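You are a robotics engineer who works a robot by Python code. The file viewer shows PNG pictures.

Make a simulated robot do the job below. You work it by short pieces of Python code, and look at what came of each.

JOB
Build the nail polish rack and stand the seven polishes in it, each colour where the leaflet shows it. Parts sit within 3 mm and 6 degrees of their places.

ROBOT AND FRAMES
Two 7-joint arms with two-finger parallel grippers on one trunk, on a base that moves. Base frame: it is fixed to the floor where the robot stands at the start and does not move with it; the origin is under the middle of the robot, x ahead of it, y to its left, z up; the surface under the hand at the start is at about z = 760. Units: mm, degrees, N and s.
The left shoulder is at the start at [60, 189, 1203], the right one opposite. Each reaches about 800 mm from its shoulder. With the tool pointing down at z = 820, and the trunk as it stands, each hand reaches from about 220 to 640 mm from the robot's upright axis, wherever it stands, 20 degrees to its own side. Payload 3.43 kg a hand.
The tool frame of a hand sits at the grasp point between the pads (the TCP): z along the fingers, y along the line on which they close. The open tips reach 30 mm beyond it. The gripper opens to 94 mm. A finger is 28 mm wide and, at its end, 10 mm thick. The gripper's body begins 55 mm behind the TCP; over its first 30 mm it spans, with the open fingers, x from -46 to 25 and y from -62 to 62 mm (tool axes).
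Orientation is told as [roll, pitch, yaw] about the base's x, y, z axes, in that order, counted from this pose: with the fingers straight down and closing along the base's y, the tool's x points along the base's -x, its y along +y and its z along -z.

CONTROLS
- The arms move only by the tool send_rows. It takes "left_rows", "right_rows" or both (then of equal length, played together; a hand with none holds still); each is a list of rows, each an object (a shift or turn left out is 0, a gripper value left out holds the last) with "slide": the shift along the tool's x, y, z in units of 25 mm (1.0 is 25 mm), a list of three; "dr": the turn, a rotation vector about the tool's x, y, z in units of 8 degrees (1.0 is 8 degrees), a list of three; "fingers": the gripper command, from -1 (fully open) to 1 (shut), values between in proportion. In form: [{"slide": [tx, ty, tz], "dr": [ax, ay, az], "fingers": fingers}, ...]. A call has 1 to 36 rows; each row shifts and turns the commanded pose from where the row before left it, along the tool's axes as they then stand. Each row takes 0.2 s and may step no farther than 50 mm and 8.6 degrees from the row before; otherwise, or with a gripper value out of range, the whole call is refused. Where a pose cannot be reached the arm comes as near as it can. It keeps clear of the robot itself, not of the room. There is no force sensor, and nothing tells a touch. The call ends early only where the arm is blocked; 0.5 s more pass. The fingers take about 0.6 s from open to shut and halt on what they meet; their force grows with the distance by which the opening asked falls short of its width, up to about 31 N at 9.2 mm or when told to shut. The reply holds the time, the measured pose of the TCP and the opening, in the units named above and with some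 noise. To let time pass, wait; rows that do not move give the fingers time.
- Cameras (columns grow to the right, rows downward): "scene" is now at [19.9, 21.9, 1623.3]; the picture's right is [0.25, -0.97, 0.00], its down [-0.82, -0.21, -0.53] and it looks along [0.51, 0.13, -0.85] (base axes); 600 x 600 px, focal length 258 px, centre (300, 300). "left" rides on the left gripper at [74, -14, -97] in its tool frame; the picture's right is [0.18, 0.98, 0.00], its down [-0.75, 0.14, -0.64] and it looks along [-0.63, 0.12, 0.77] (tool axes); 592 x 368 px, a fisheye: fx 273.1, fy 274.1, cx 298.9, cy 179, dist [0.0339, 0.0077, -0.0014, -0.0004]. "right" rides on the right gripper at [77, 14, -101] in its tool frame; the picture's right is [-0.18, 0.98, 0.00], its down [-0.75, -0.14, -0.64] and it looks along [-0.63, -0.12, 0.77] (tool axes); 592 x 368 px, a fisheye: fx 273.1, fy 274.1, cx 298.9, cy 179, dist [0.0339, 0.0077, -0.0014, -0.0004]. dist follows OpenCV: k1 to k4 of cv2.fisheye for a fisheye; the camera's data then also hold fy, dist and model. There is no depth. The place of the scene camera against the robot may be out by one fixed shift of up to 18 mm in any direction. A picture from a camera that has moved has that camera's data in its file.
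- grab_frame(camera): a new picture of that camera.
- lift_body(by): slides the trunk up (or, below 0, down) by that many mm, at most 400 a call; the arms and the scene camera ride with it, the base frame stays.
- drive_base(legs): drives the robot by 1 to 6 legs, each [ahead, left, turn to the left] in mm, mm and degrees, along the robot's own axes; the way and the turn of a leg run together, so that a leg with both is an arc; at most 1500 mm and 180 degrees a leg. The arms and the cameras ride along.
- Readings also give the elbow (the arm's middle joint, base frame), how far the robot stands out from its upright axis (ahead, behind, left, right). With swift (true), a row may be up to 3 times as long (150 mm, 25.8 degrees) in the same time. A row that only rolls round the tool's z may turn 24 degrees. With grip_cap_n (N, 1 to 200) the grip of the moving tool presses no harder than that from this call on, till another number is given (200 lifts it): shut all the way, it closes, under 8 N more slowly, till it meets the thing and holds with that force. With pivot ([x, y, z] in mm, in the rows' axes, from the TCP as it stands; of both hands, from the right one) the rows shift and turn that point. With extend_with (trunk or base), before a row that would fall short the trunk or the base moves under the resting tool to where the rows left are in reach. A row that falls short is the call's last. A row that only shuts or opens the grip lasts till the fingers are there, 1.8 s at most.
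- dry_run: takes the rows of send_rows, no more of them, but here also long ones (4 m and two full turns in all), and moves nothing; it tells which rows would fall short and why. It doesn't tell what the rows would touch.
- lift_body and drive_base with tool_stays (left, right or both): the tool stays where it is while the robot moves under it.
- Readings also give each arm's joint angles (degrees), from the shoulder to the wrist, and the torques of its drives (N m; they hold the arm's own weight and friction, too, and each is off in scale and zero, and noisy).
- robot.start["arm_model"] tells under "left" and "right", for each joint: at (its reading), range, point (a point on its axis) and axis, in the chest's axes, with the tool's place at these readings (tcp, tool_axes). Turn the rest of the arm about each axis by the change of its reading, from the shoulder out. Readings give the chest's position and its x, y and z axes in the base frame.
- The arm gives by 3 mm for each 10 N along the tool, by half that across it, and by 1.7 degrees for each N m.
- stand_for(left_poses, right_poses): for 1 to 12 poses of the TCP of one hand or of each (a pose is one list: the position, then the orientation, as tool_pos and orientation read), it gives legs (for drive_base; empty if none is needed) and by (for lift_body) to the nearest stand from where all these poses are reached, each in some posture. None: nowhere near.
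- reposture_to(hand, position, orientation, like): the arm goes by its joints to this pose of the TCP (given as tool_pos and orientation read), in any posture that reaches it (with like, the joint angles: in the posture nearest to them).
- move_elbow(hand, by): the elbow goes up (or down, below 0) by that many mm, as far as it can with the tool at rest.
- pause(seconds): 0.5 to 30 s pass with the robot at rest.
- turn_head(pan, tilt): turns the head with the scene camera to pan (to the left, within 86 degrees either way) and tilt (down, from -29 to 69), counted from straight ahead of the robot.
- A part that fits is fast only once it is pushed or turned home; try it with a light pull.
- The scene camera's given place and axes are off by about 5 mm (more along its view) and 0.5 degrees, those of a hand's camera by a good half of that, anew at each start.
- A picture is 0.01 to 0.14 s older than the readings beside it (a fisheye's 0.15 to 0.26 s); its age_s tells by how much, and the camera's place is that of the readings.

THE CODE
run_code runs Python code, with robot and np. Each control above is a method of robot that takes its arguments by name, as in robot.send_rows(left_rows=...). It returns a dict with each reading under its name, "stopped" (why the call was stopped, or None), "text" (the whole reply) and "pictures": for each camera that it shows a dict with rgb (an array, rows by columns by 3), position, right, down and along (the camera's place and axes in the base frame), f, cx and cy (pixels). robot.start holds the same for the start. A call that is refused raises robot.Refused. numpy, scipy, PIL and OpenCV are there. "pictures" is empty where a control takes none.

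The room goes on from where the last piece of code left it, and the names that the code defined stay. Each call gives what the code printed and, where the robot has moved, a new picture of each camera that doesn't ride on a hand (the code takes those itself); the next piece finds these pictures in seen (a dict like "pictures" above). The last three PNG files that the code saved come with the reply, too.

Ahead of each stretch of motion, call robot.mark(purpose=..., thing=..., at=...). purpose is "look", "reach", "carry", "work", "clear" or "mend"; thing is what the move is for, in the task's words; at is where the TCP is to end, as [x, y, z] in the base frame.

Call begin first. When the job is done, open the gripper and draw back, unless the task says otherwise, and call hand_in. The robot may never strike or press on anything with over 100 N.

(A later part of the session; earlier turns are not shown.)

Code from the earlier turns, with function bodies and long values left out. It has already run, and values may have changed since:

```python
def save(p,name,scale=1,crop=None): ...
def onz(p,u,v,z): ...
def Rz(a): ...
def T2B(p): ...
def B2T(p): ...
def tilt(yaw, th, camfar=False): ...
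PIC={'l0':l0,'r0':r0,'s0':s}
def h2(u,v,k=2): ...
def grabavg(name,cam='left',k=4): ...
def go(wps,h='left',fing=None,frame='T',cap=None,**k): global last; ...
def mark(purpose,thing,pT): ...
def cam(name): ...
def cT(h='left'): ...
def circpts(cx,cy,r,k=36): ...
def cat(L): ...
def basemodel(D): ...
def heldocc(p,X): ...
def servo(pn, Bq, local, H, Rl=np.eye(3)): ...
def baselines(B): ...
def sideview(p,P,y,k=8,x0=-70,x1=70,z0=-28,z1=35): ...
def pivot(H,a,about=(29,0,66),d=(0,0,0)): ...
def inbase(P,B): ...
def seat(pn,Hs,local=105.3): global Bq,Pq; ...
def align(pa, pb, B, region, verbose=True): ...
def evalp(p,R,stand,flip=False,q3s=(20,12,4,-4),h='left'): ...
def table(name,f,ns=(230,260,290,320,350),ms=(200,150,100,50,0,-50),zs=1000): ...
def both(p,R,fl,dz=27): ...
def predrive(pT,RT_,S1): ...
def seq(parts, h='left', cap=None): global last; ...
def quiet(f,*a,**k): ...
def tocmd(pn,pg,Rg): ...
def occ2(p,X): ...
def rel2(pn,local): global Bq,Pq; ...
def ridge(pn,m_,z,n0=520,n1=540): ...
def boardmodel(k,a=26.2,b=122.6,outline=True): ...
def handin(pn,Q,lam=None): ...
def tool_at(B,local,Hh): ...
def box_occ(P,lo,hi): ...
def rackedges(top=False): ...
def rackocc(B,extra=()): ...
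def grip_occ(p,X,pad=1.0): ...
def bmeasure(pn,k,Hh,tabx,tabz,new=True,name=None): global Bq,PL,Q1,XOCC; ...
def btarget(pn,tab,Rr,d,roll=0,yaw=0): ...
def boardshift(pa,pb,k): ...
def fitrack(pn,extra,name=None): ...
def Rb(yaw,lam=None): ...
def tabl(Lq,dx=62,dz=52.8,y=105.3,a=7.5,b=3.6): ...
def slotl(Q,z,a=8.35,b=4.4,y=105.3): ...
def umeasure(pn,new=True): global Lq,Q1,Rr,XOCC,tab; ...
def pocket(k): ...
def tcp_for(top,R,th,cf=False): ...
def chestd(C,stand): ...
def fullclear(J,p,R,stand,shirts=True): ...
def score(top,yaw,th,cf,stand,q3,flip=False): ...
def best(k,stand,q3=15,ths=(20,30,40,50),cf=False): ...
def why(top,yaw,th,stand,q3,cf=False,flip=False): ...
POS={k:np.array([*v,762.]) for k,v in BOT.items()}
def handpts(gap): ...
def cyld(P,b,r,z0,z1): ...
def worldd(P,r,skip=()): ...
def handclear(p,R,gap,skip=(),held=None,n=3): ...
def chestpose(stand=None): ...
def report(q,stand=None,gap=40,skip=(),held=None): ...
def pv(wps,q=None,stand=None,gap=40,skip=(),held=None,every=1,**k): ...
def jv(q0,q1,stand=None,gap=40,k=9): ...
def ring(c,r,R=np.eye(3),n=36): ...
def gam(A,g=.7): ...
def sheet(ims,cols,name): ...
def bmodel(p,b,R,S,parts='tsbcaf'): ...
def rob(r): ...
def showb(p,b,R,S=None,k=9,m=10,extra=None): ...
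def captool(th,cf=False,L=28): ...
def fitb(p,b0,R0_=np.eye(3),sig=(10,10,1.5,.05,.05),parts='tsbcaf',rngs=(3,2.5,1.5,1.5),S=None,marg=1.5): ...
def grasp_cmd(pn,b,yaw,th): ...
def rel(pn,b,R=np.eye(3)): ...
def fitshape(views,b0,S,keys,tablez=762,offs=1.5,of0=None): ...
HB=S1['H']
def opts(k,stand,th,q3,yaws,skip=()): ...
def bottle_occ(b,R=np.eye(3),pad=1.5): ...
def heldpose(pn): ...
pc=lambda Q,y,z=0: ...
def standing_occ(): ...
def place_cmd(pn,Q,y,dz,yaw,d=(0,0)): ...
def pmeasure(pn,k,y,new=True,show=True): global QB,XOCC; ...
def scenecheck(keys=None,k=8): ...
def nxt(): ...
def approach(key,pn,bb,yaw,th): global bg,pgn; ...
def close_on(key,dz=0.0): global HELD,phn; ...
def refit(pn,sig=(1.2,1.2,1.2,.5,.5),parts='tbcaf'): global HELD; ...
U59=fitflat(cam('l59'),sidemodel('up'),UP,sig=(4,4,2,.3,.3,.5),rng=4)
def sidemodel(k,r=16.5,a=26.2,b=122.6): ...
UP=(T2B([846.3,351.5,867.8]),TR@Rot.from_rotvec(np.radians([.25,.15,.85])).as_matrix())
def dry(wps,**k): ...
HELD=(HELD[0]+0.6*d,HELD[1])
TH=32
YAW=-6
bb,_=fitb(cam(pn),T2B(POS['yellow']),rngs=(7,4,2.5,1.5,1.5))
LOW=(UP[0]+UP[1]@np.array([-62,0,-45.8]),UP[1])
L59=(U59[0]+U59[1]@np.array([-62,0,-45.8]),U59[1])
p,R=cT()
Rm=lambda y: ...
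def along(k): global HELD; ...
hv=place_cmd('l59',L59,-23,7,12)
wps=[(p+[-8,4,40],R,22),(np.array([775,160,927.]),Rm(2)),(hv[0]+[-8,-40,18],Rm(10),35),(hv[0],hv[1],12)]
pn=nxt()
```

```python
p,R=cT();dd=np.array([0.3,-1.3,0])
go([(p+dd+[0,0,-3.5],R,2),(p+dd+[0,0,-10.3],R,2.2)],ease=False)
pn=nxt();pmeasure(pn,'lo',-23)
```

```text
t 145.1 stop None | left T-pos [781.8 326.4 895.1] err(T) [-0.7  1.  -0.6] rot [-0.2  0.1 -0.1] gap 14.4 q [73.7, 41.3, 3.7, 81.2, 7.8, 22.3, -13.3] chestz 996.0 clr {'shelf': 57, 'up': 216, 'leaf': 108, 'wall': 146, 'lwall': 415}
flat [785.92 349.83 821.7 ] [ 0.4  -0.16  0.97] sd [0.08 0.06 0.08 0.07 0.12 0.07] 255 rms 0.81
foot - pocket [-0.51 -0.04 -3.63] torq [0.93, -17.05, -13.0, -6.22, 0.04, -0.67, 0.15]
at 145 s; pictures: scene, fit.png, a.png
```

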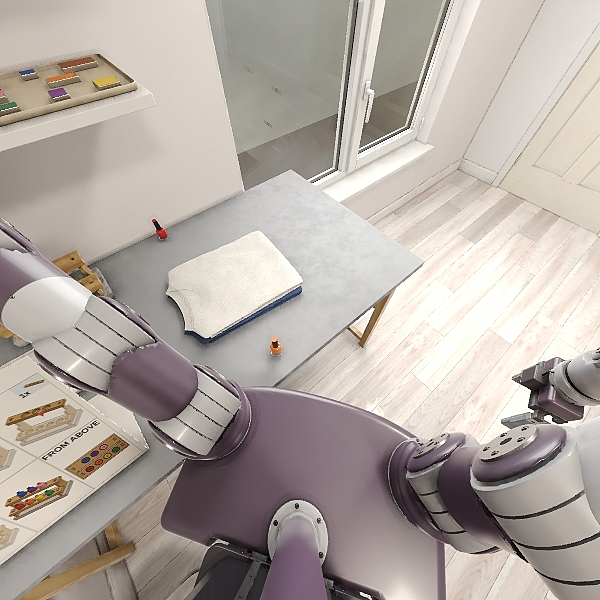

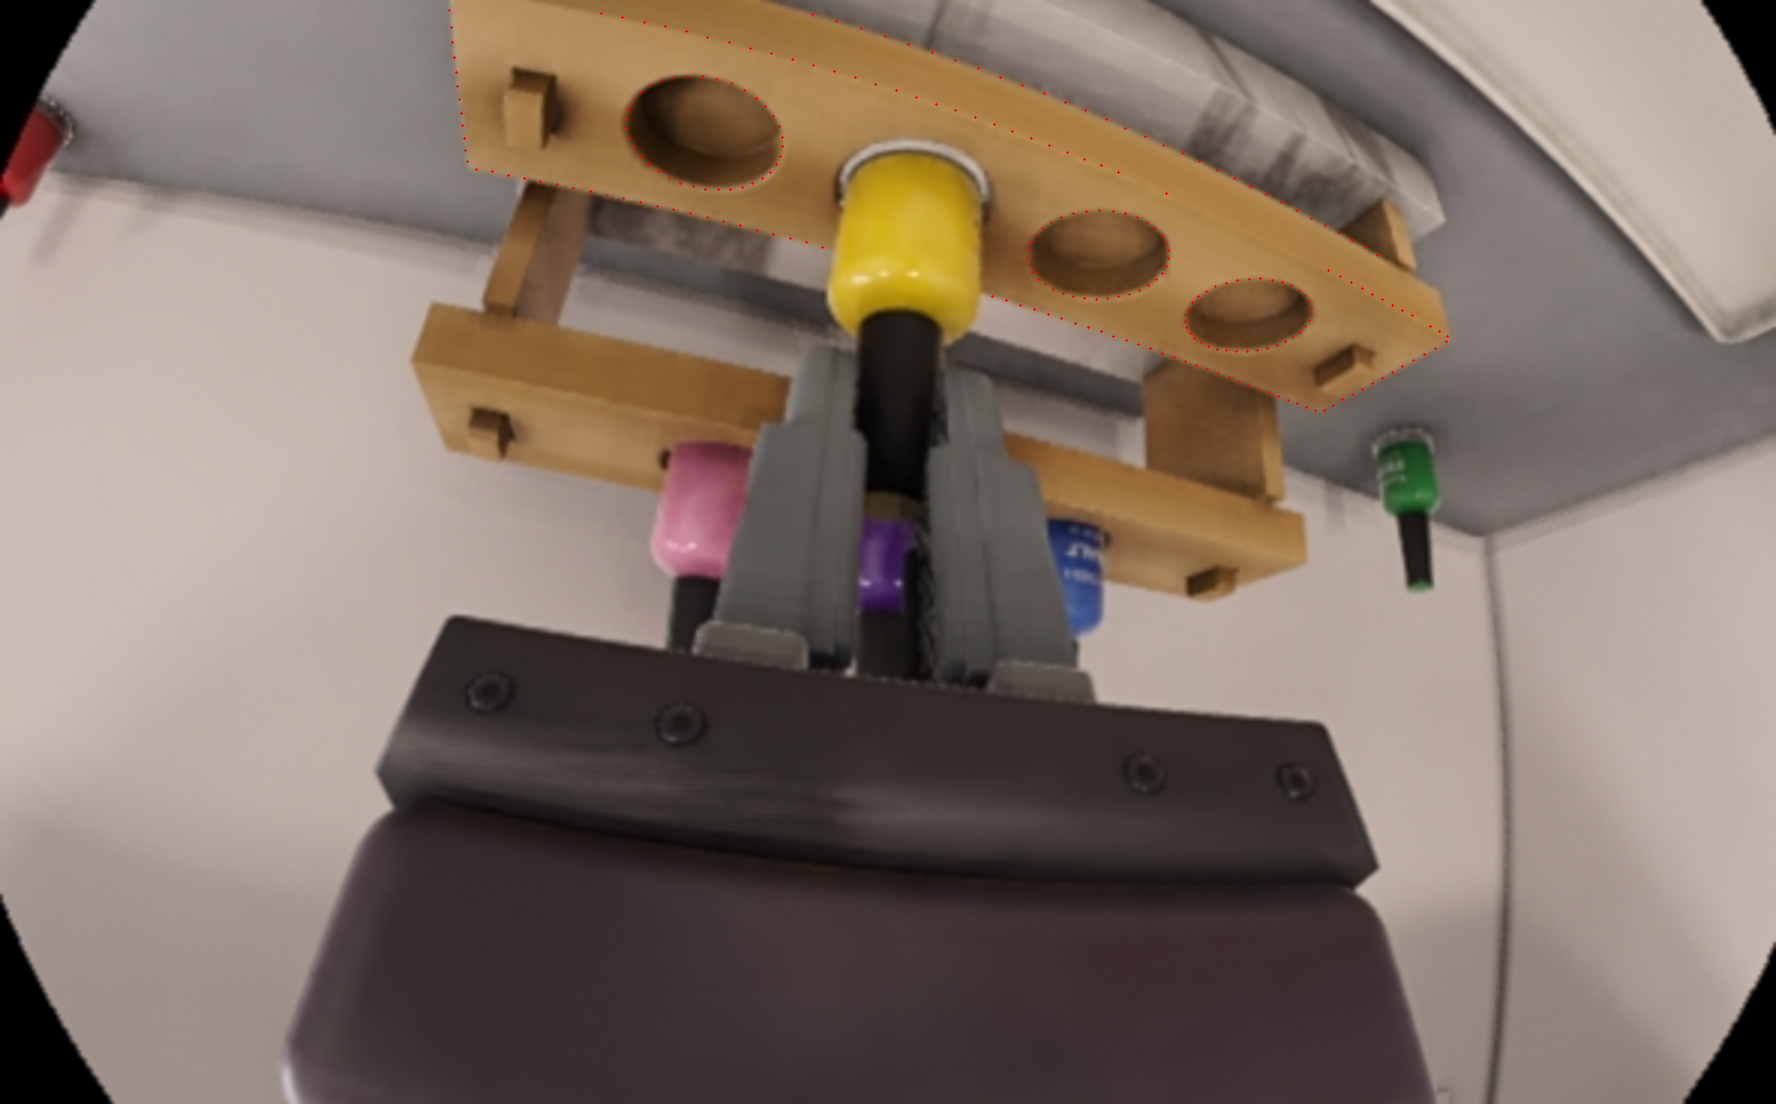

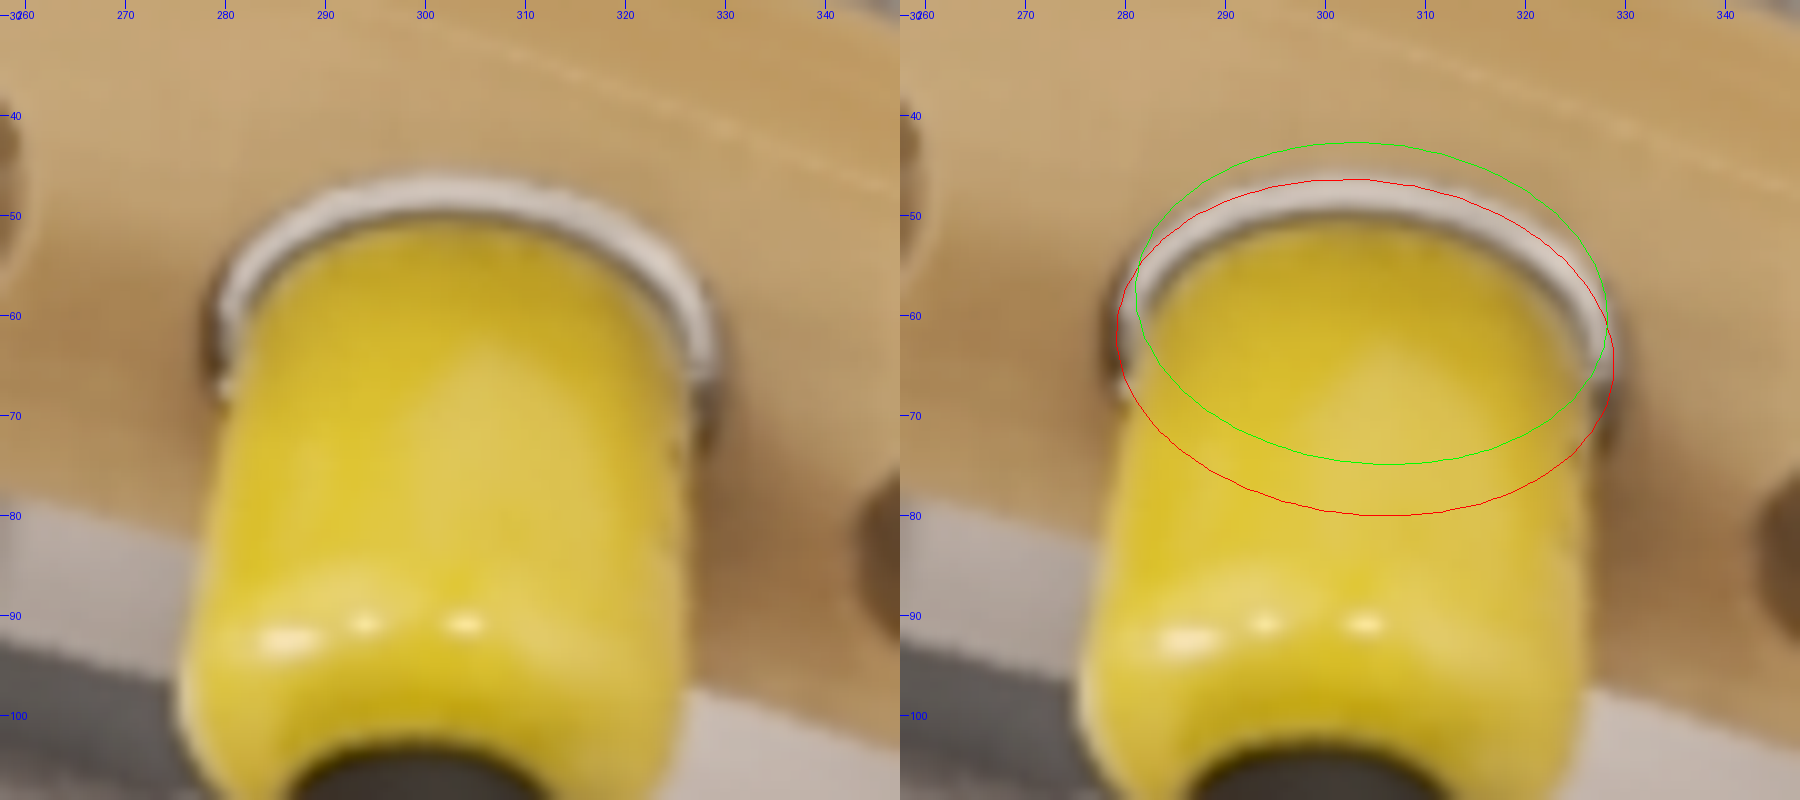

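```python
p,R=cT();go([(p+[0.2,0,-6.8],R,2.3)],ease=False)
pn=nxt();pmeasure(pn,'lo',-23,show=False);POS['yellow']=pocket('yellow')-[0,0,9.3]
LY=(pn,QB)
p,R=cT();TH=36;YAW=-8
Rg=tilt(YAW,TH);pg=tcp_for(POS['red']+[0,0,HB],Rg,TH);pp=pg-Rg[:,2]*70+[-3,0,4];print(pp)
back=p-R[:,2]*40+[-12,-3,-2]
wps=[(back,R,22),(np.array([775,170,925.]),tilt(2,34)),(pp,Rg)]
qa=pv(wps,gap=30,v=45);qb=pv([(pg,Rg)],q=qa,gap=30,skip=('red',))
```

```text
t 146.0 stop None | left T-pos [781.  327.2 891.1] err(T) [-1.7  1.8  2.2] rot [-0.1  0.1 -0.1] gap 14.4 q [73.7, 41.6, 4.1, 81.5, 7.9, 21.3, -13.5] chestz 996.1 clr {'shelf': 61, 'up': 218, 'leaf': 107, 'wall': 147, 'lwall': 415}
flat [784.68 349.68 821.93] [ 0.38 -0.13  0.98] sd [0.08 0.07 0.08 0.07 0.11 0.07] 261 rms 0.85
foot - pocket [-0.62  0.1  -9.39] torq [0.88, -15.98, -11.95, -5.51, 0.08, -0.55, 0.14]
[846.67838929  12.80580388 902.04065666]
0 [775. 324. 896.] q[ 73  40   4  83   7  21 -13] shelf 60 leaf 112 chest 277 {'yellow': 8, 'rack': 19, 'pink': 29} 
1 [761. 320. 910.] q[ 74  36   5  87   8  21 -13] shelf 58 leaf 126 chest 278 {'yellow': 9, 'rack': 39, 'pink': 44} 
2 [752. 308. 921.] q[ 73  33   5  90   8  20 -13] shelf 57 leaf 131 chest 279 {'yellow': 14, 'rack': 53, 'pink': 54} 
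3 [759. 266. 922.] q[ 68  32   5  91   6  19 -10] shelf 54 leaf 143 chest 275 {'yellow': 30, 'rack': 50, 'pink': 54} 
4 [766. 225. 923.] q[64 32  5 92  4 18 -6] shelf 51 leaf 154 chest 271 {'rack': 49, 'pink': 66, 'yellow': 69} 
5 [773. 184. 925.] q[59 32  5 91  1 18 -2] shelf 48 leaf 160 chest 267 {'rack': 49, 'pink': 94, 'yellow': 110} 
6 [786. 145. 921.] q[55 34  5 89 -2 18  3] shelf 45 leaf 160 chest 263 {'rack': 68, 'shirt': 113, 'wall': 123} 
7 [804. 107. 916.] q[51 38  4 84 -5 19  7] shelf 42 leaf 159 chest 258 {'rack': 98, 'wall': 105, 'red': 115} 
8 [821.  69. 910.] q[47 43  3 78 -6 21  9] shelf 41 leaf 158 chest 254 {'red': 81, 'wall': 87, 'shirt': 109} 
9 [838.  32. 905.] q[43 48  1 72 -7 24 11] shelf 42 leaf 158 chest 251 {'red': 57, 'wall': 69, 'shirt': 102} 
10 [847.  13. 902.] q[42 51  0 68 -7 25 11] shelf 45 leaf 158 chest 249 {'red': 51, 'wall': 60, 'shirt': 99} 
0 [858.  11. 887.] q[42 55 -1 64 -7 26 10] shelf 52 leaf 154 chest 245 {'wall': 49, 'shirt': 86, 'table': 94} 
1 [879.   9. 857.] q[42 64 -2 55 -6 28 10] shelf 71 leaf 146 chest 239 {'wall': 27, 'shirt': 64, 'table': 64} 
2 [890.   7. 841.] q[42 69 -4 50 -6 29  9] shelf 84 leaf 143 chest 236 {'wall': 16, 'table': 49, 'shirt': 57}
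at 146 s; pictures: scene, fit.png
```

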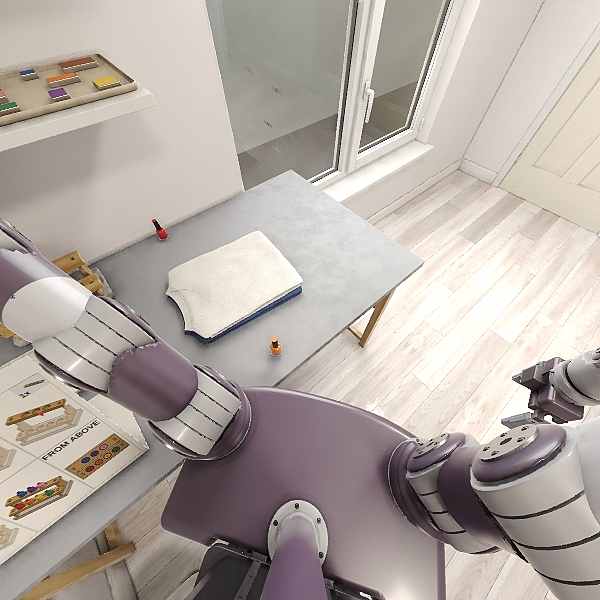

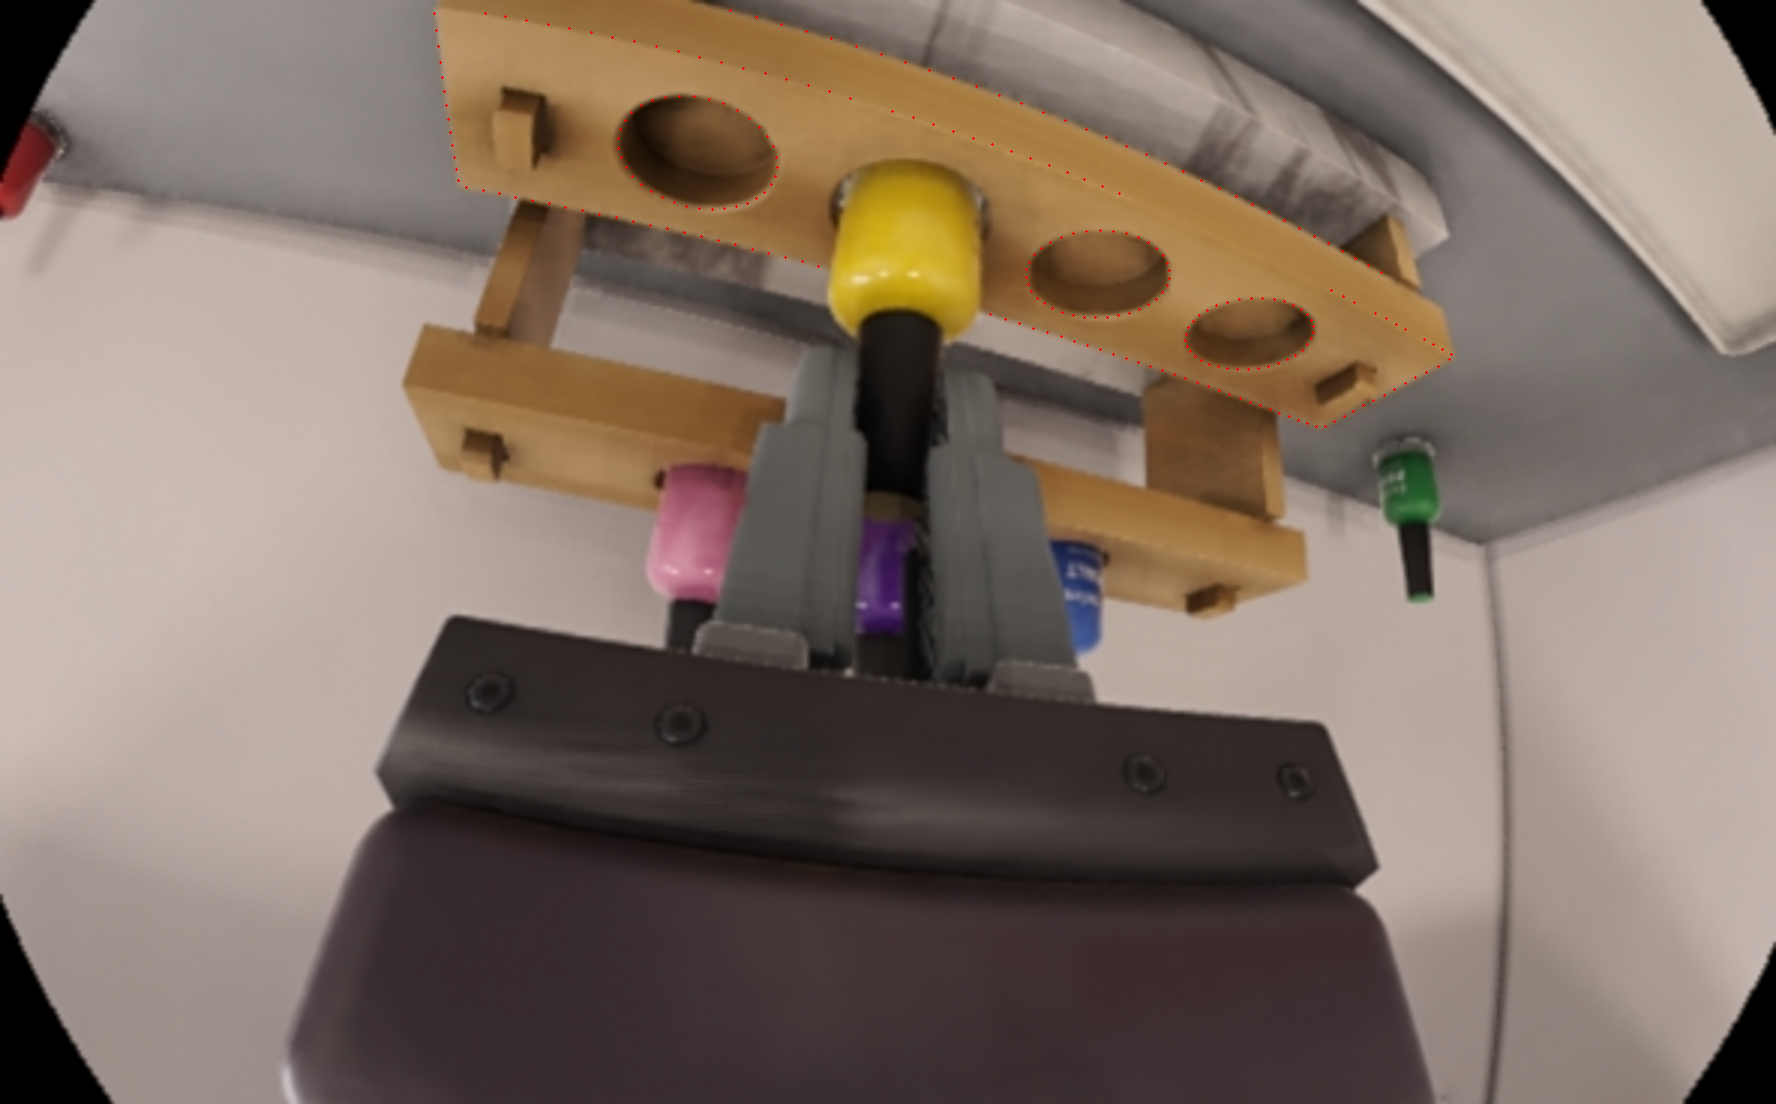

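```python
back=p-R[:,2]*45+[-14,-3,-2];wps[0]=(back,R,22)
mark('clear','yellow polish',back)
seq([([(p+[0,0,1],R)],None,dict(v=4)),(None,30,{})]);pr=nxt();grabavg(pr);save(PIC[pr],'b.png',2)
mark('reach','red polish',pg)
go(wps,v=45)
pn=nxt();grabavg(pn);bb,_=fitb(cam(pn),T2B(POS['red']),rngs=(7,4,2.5,1.5,1.5));save(PIC[pn],'a.png',2);showb(cam(pn),bb,np.eye(3)).save('c.png')
```

```text
t 146.9 stop None | left T-pos [781.  327.  890.1] err(T) [-1.7  1.6  0.2] rot [-0.1  0.2 -0.1] gap 29.6 q [73.8, 41.6, 4.1, 81.4, 8.1, 21.3, -13.7] chestz 996.0 clr {'shelf': 61, 'up': 218, 'leaf': 107, 'wall': 147, 'lwall': 414}
t 150.2 stop None | left T-pos [845.6  15.6 903.4] err(T) [-1.   2.8  1.4] rot [-0.2 -0.1  0.1] gap 29.6 q [42.2, 49.3, 2.0, 67.9, -7.0, 24.8, 10.6] chestz 994.8 clr {'shelf': 45, 'up': 227, 'leaf': 159, 'wall': 91, 'lwall': 589}
bottle [898.6   5.  759. ] tilt(T) [-0.01 -0.02] sd [0.44 0.07 0.32 0.05 0.05] n 95 rms 0.91
at 150 s; pictures: scene, b.png, a.png, c.png
```

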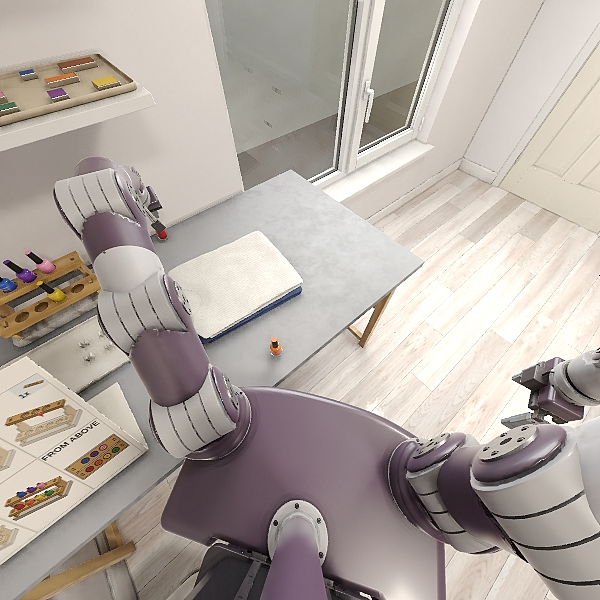

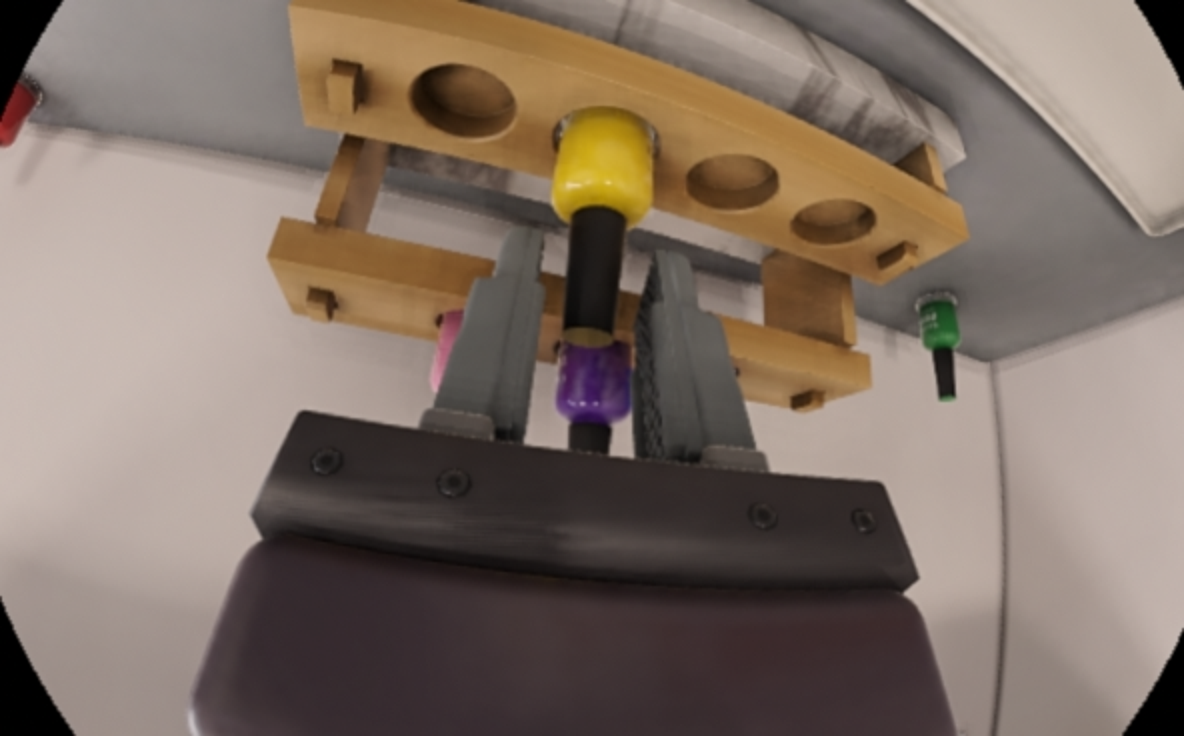

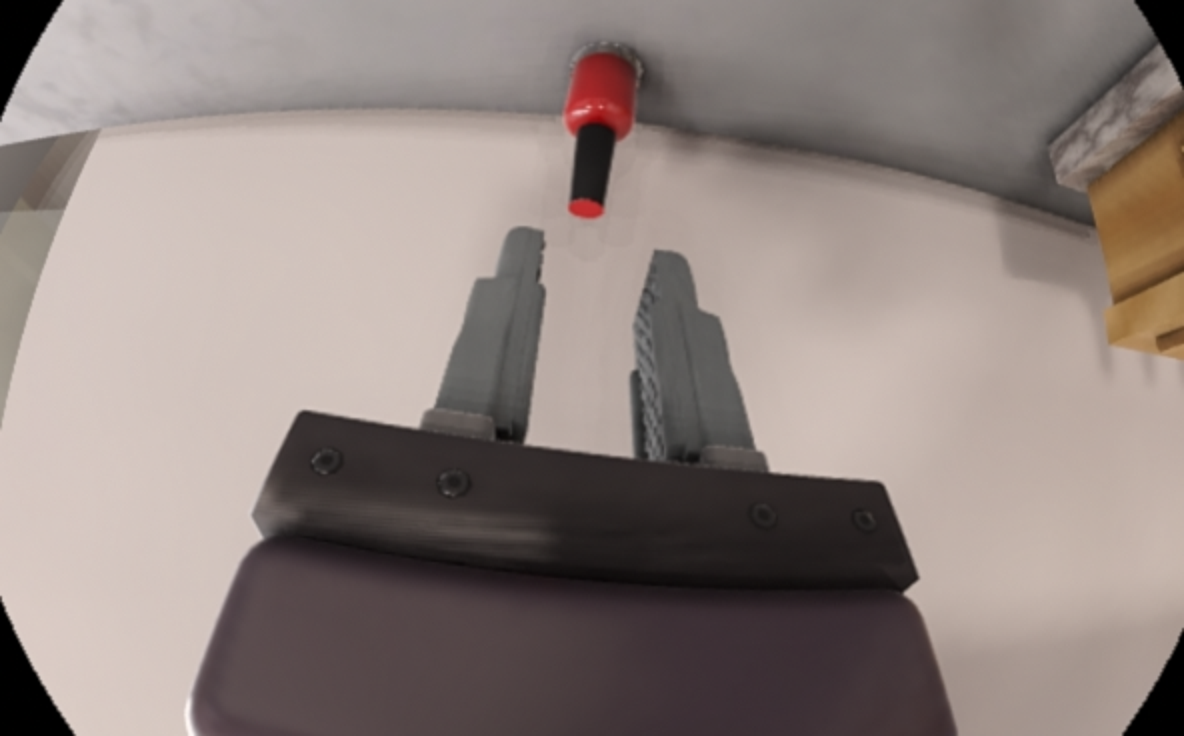

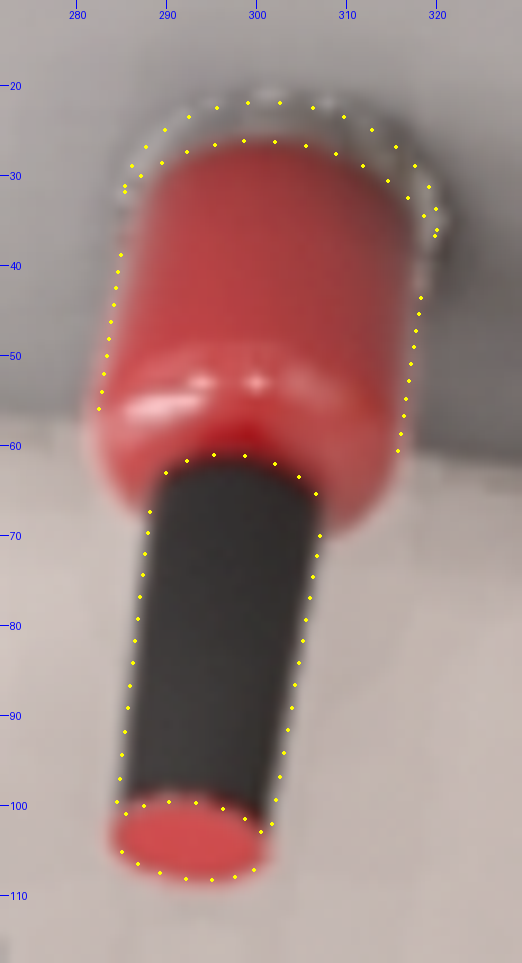

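```python
print('table back edge',B2T(onz(cam(pn),*h2(660,126,2),762)).round(),B2T(onz(cam(pn),*h2(500,110,2),762)).round())
approach('red',pn,bb+T2B([-1.5,1.0,2.0]),YAW,TH)
```

```text
table back edge [933.  33. 762.] [930. -48. 762.]
0 [855.  11. 890.] q[42 53  1 64 -7 26 10] shelf 51 leaf 155 chest 246 {'wall': 52, 'shirt': 88, 'table': 98} 
4 [889.   6. 840.] q[42 68 -2 49 -6 29  9] shelf 86 leaf 144 chest 235 {'wall': 17, 'table': 47, 'shirt': 55} 
t 151.8 stop None | left T-pos [888.1   6.7 841.7] err(T) [-1.3  1.1  1.8] rot [-0.1  0.2 -0.2] gap 29.6 q [42.4, 65.8, -1.0, 51.3, -5.4, 28.1, 8.4] chestz 994.8 clr {'shelf': 82, 'up': 288, 'leaf': 145, 'wall': 49, 'lwall': 589}
bottle [895.3   3.9 761.9] tilt(T) [-0.01 -0.03] sd [0.26 0.06 0.12 0.05 0.05] n 97 rms 0.91
l84 (array([-4.38794378, -1.7038705 ,  9.39734552]), array([0.58676209, 0.00134956, 0.80975825]))
at 152 s; pictures: scene, a.png, c.png
```

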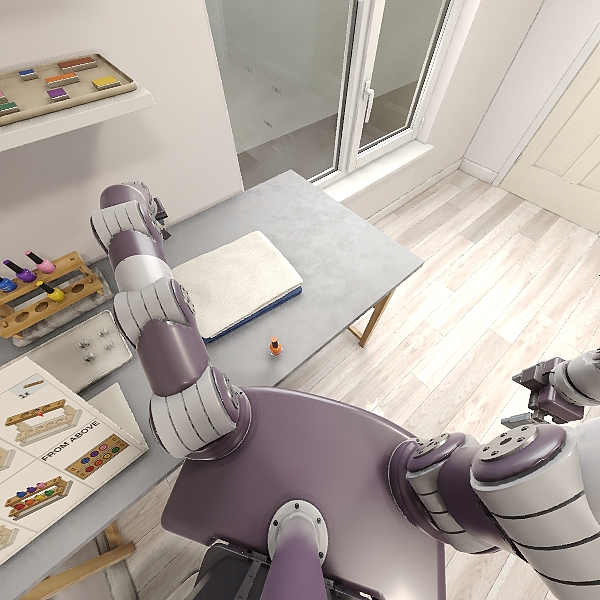

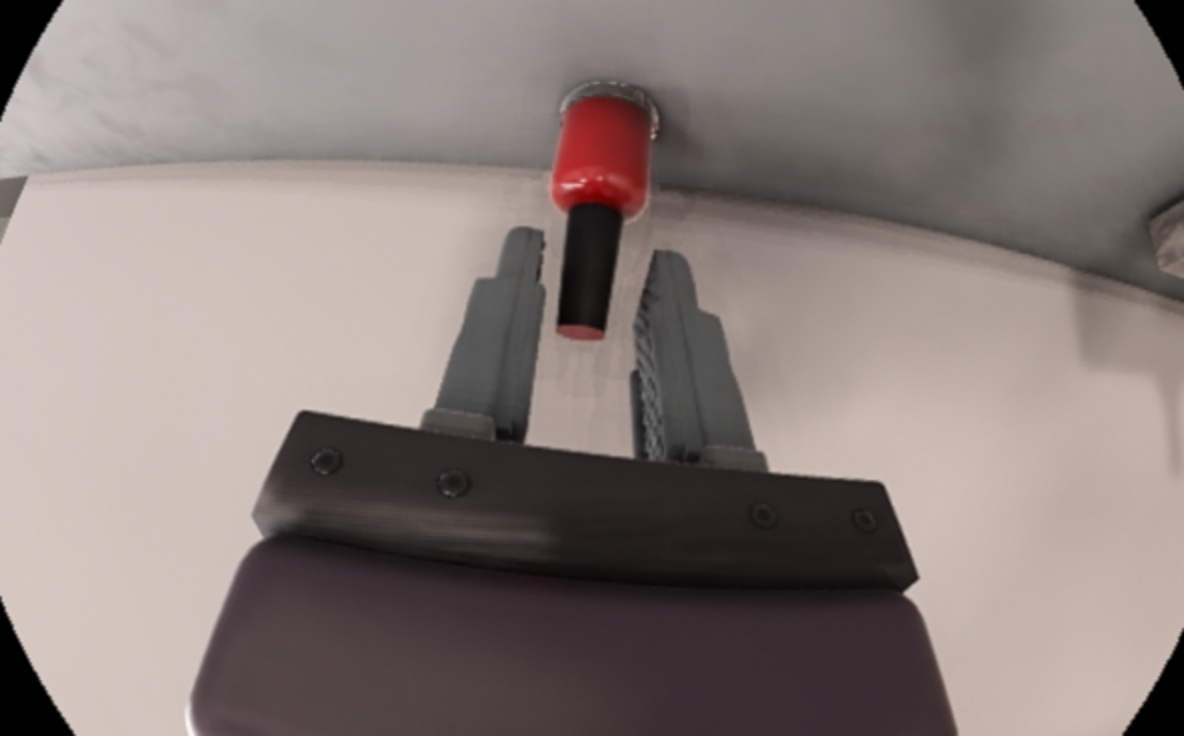

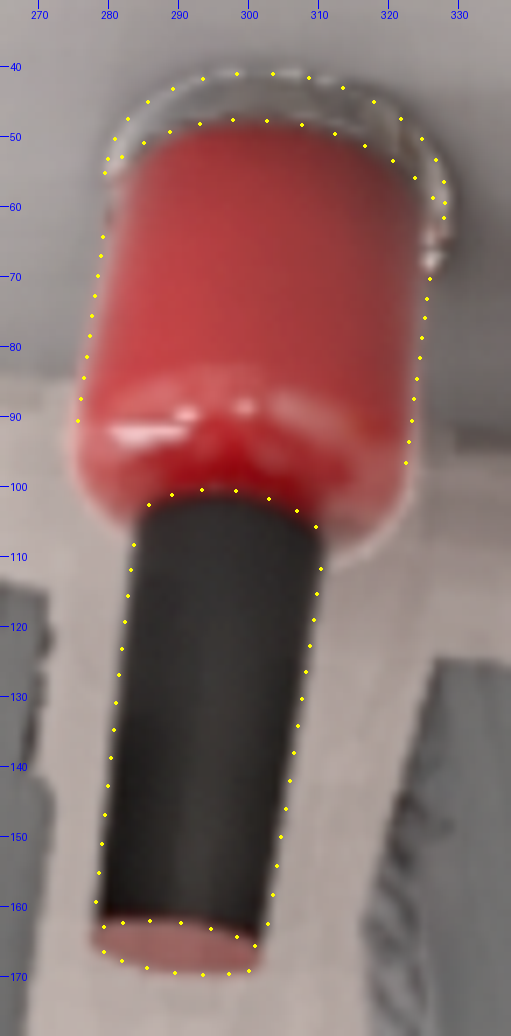

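```python
close_on('red');along(0.8)
hv=place_cmd('l79',(lambda:(pmeasure('l79','lo',-23,new=False,show=False)))(),69,7,18) if False else place_cmd('l59',L59,69,7,18)
hv=(hv[0]+[0.4,-1.0,0],hv[1]);p,R=cT();print(hv[0])
Rm=lambda y:Rz(y-18)@hv[1]
wps=[(p+[-14,4,40],R,22),(np.array([775,150,922.]),Rm(2)),(np.array([728,280,925.]),Rm(12)),(np.array([735,375,920.]),Rm(18)),(hv[0]+[-18,-8,7],hv[1],30),(hv[0],hv[1],12)]
pv(wps,gap=14,held=HELD,v=45)
```

```text
t 153.4 stop None | left T-pos [887.1   5.1 842. ] err(T) [-2.   1.2  2.1] rot [-0.1  0.1 -0.2] gap 14.5 q [42.2, 65.9, -1.1, 51.1, -5.5, 28.3, 8.7] chestz 994.8 clr {'shelf': 82, 'up': 288, 'leaf': 145, 'wall': 49, 'lwall': 589}
bottle [896.4   4.3 761.5] tilt(T) [ 0.12 -0.3 ] sd [0.28 0.15 0.25 0.32 0.4 ] n 58 rms 0.95
foot in tool [39.8   0.1  70.38] -> [39.62  0.55 70.42] top [-4.54  0.17  9.41] axis [0.586 0.005 0.81 ]
[776.23499673 415.56010665 908.40942376]
0 [886.   5. 850.] q[42 66 -1 51 -6 29  9] shelf 79 leaf 146 chest 237 {'table': 6, 'wall': 22, 'shirt': 61} 
1 [879.   7. 869.] q[42 62 -1 54 -6 29  9] shelf 66 leaf 148 chest 241 {'table': 26, 'wall': 29, 'shirt': 75} 
2 [864.  23. 884.] q[43 55  1 61 -6 27 10] shelf 54 leaf 150 chest 245 {'table': 41, 'wall': 43, 'shirt': 84} 
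3 [840.  57. 894.] q[46 47  4 71 -7 22 11] shelf 48 leaf 153 chest 249 {'table': 51, 'wall': 68, 'shirt': 91} 
4 [817.  91. 904.] q[49 40  6 80 -7 18 10] shelf 48 leaf 157 chest 253 {'table': 61, 'wall': 92, 'shirt': 101} 
5 [793. 125. 914.] q[52 34  8 87 -7 15  9] shelf 51 leaf 163 chest 258 {'table': 71, 'shirt': 81, 'rack': 87} 
6 [771. 160. 922.] q[56 29  9 92 -4 14  6] shelf 57 leaf 168 chest 262 {'rack': 54, 'shirt': 70, 'table': 79} 
7 [757. 200. 923.] q[61 27 10 95  0 12  1] shelf 65 leaf 162 chest 266 {'rack': 21, 'table': 80, 'shirt': 83} 
8 [742. 240. 924.] q[65 25 10 97  5 11 -6] shelf 72 leaf 140 chest 270 {'rack': 18, 'yellow': 61, 'tray': 70} 
9 [728. 280. 925.] q[ 70  24  11  98  11  11 -14] shelf 80 leaf 121 chest 273 {'rack': 22, 'yellow': 36, 'tray': 63} 
10 [731. 322. 923.] q[ 75  27  11  94  15  13 -19] shelf 79 leaf 111 chest 276 {'yellow': 17, 'rack': 19, 'tray': 62} 
11 [734. 365. 921.] q[ 79  30  10  89  17  15 -22] shelf 78 leaf 107 chest 280 {'rack': 16, 'yellow': 31, 'tray': 62} 
12 [747. 392. 918.] q[ 82  35   9  83  17  18 -23] shelf 74 leaf 108 chest 282 {'rack': 13, 'yellow': 46, 'blue': 56} 
13 [762. 409. 914.] q[ 83  39   7  78  17  21 -23] shelf 69 leaf 101 chest 284 {'rack': 9, 'blue': 42, 'yellow': 58} 
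14 [771. 413. 910.] q[ 83  42   6  75  16  22 -22] shelf 68 leaf 91 chest 284 {'rack': 5, 'blue': 33, 'purple': 59} 
15 [776. 416. 908.] q[ 83  43   6  73  15  23 -22] shelf 67 leaf 86 chest 284 {'rack': 3, 'blue': 29, 'purple': 57}
at 153 s; pictures: scene, c.png
```

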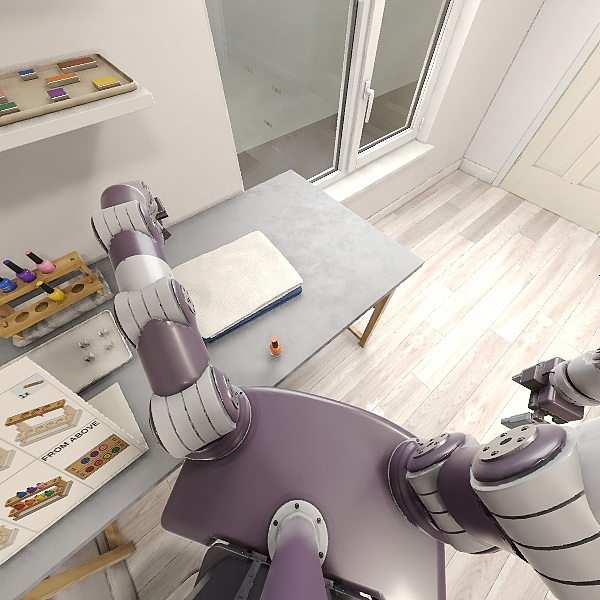

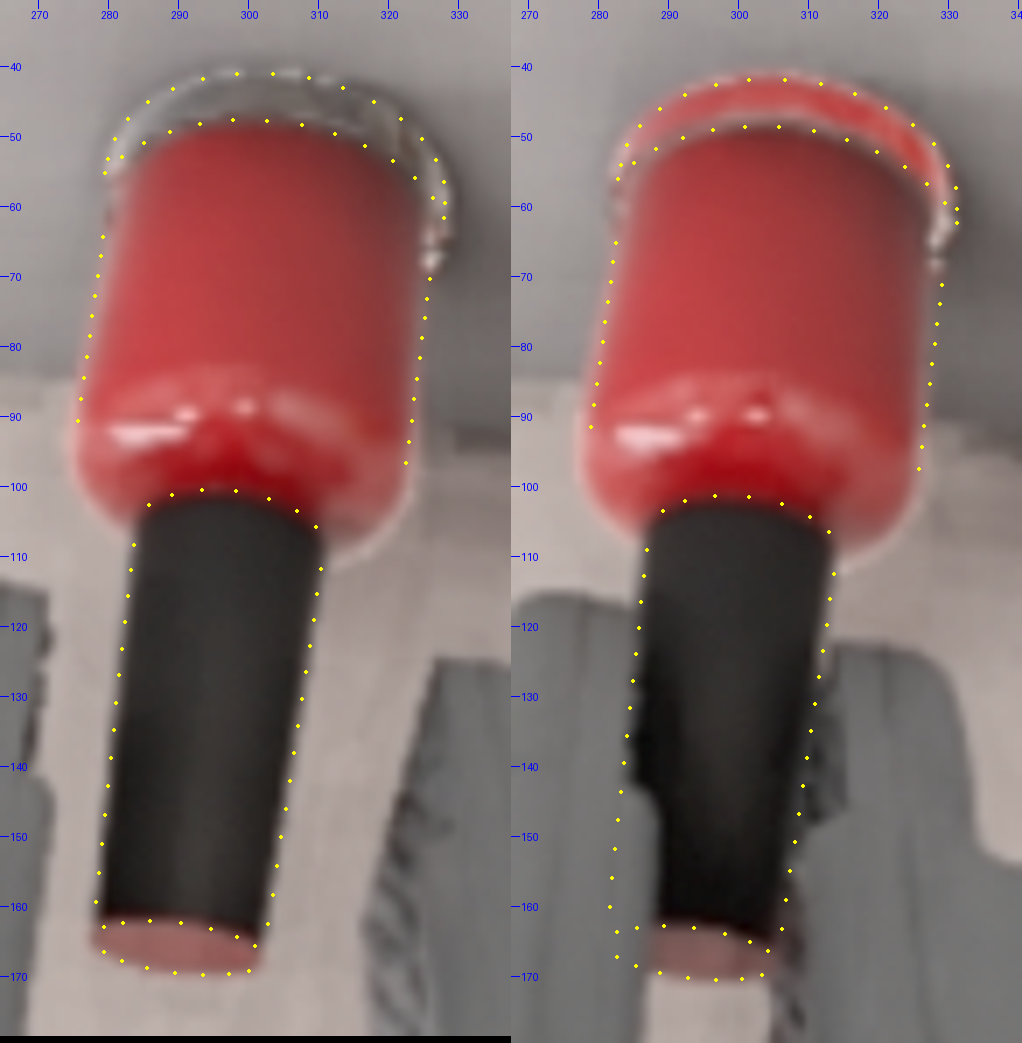

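```python
along(-0.8);hv=place_cmd('l59',L59,69,7,18);hv=(hv[0]+[0.4,-1.0,0],hv[1])
wps=[(p+[-14,4,40],R,22),(np.array([775,150,922.]),Rm(2)),(np.array([725,280,925.]),Rm(12)),(np.array([732,375,920.]),Rm(18)),(hv[0]+[-18,-8,7],hv[1],30),(hv[0],hv[1],12)]
mark('carry','red polish',hv[0]+[0,0,-16])
go(wps,v=45);pn=nxt();pmeasure(pn,'lo',69)
```

```text
t 157.6 stop None | left T-pos [776.  416.  907.5] err(T) [-0.8  0.2 -0.4] rot [-0.3 -0.1 -0.2] gap 14.5 q [83.0, 43.0, 6.6, 73.2, 16.9, 22.4, -23.6] chestz 999.2 clr {'shelf': 67, 'up': 225, 'leaf': 88, 'wall': 153, 'lwall': 327}
flat [783.75 349.56 821.43] [-0.23 -0.01  0.36] sd [0.27 0.08 0.25 0.13 0.16 0.15] 132 rms 0.87
foot - pocket [1.32 1.78 6.85] torq [0.91, -17.67, -13.75, -6.38, 0.26, -0.69, 0.11]
at 158 s; pictures: scene, fit.png, a.png
```

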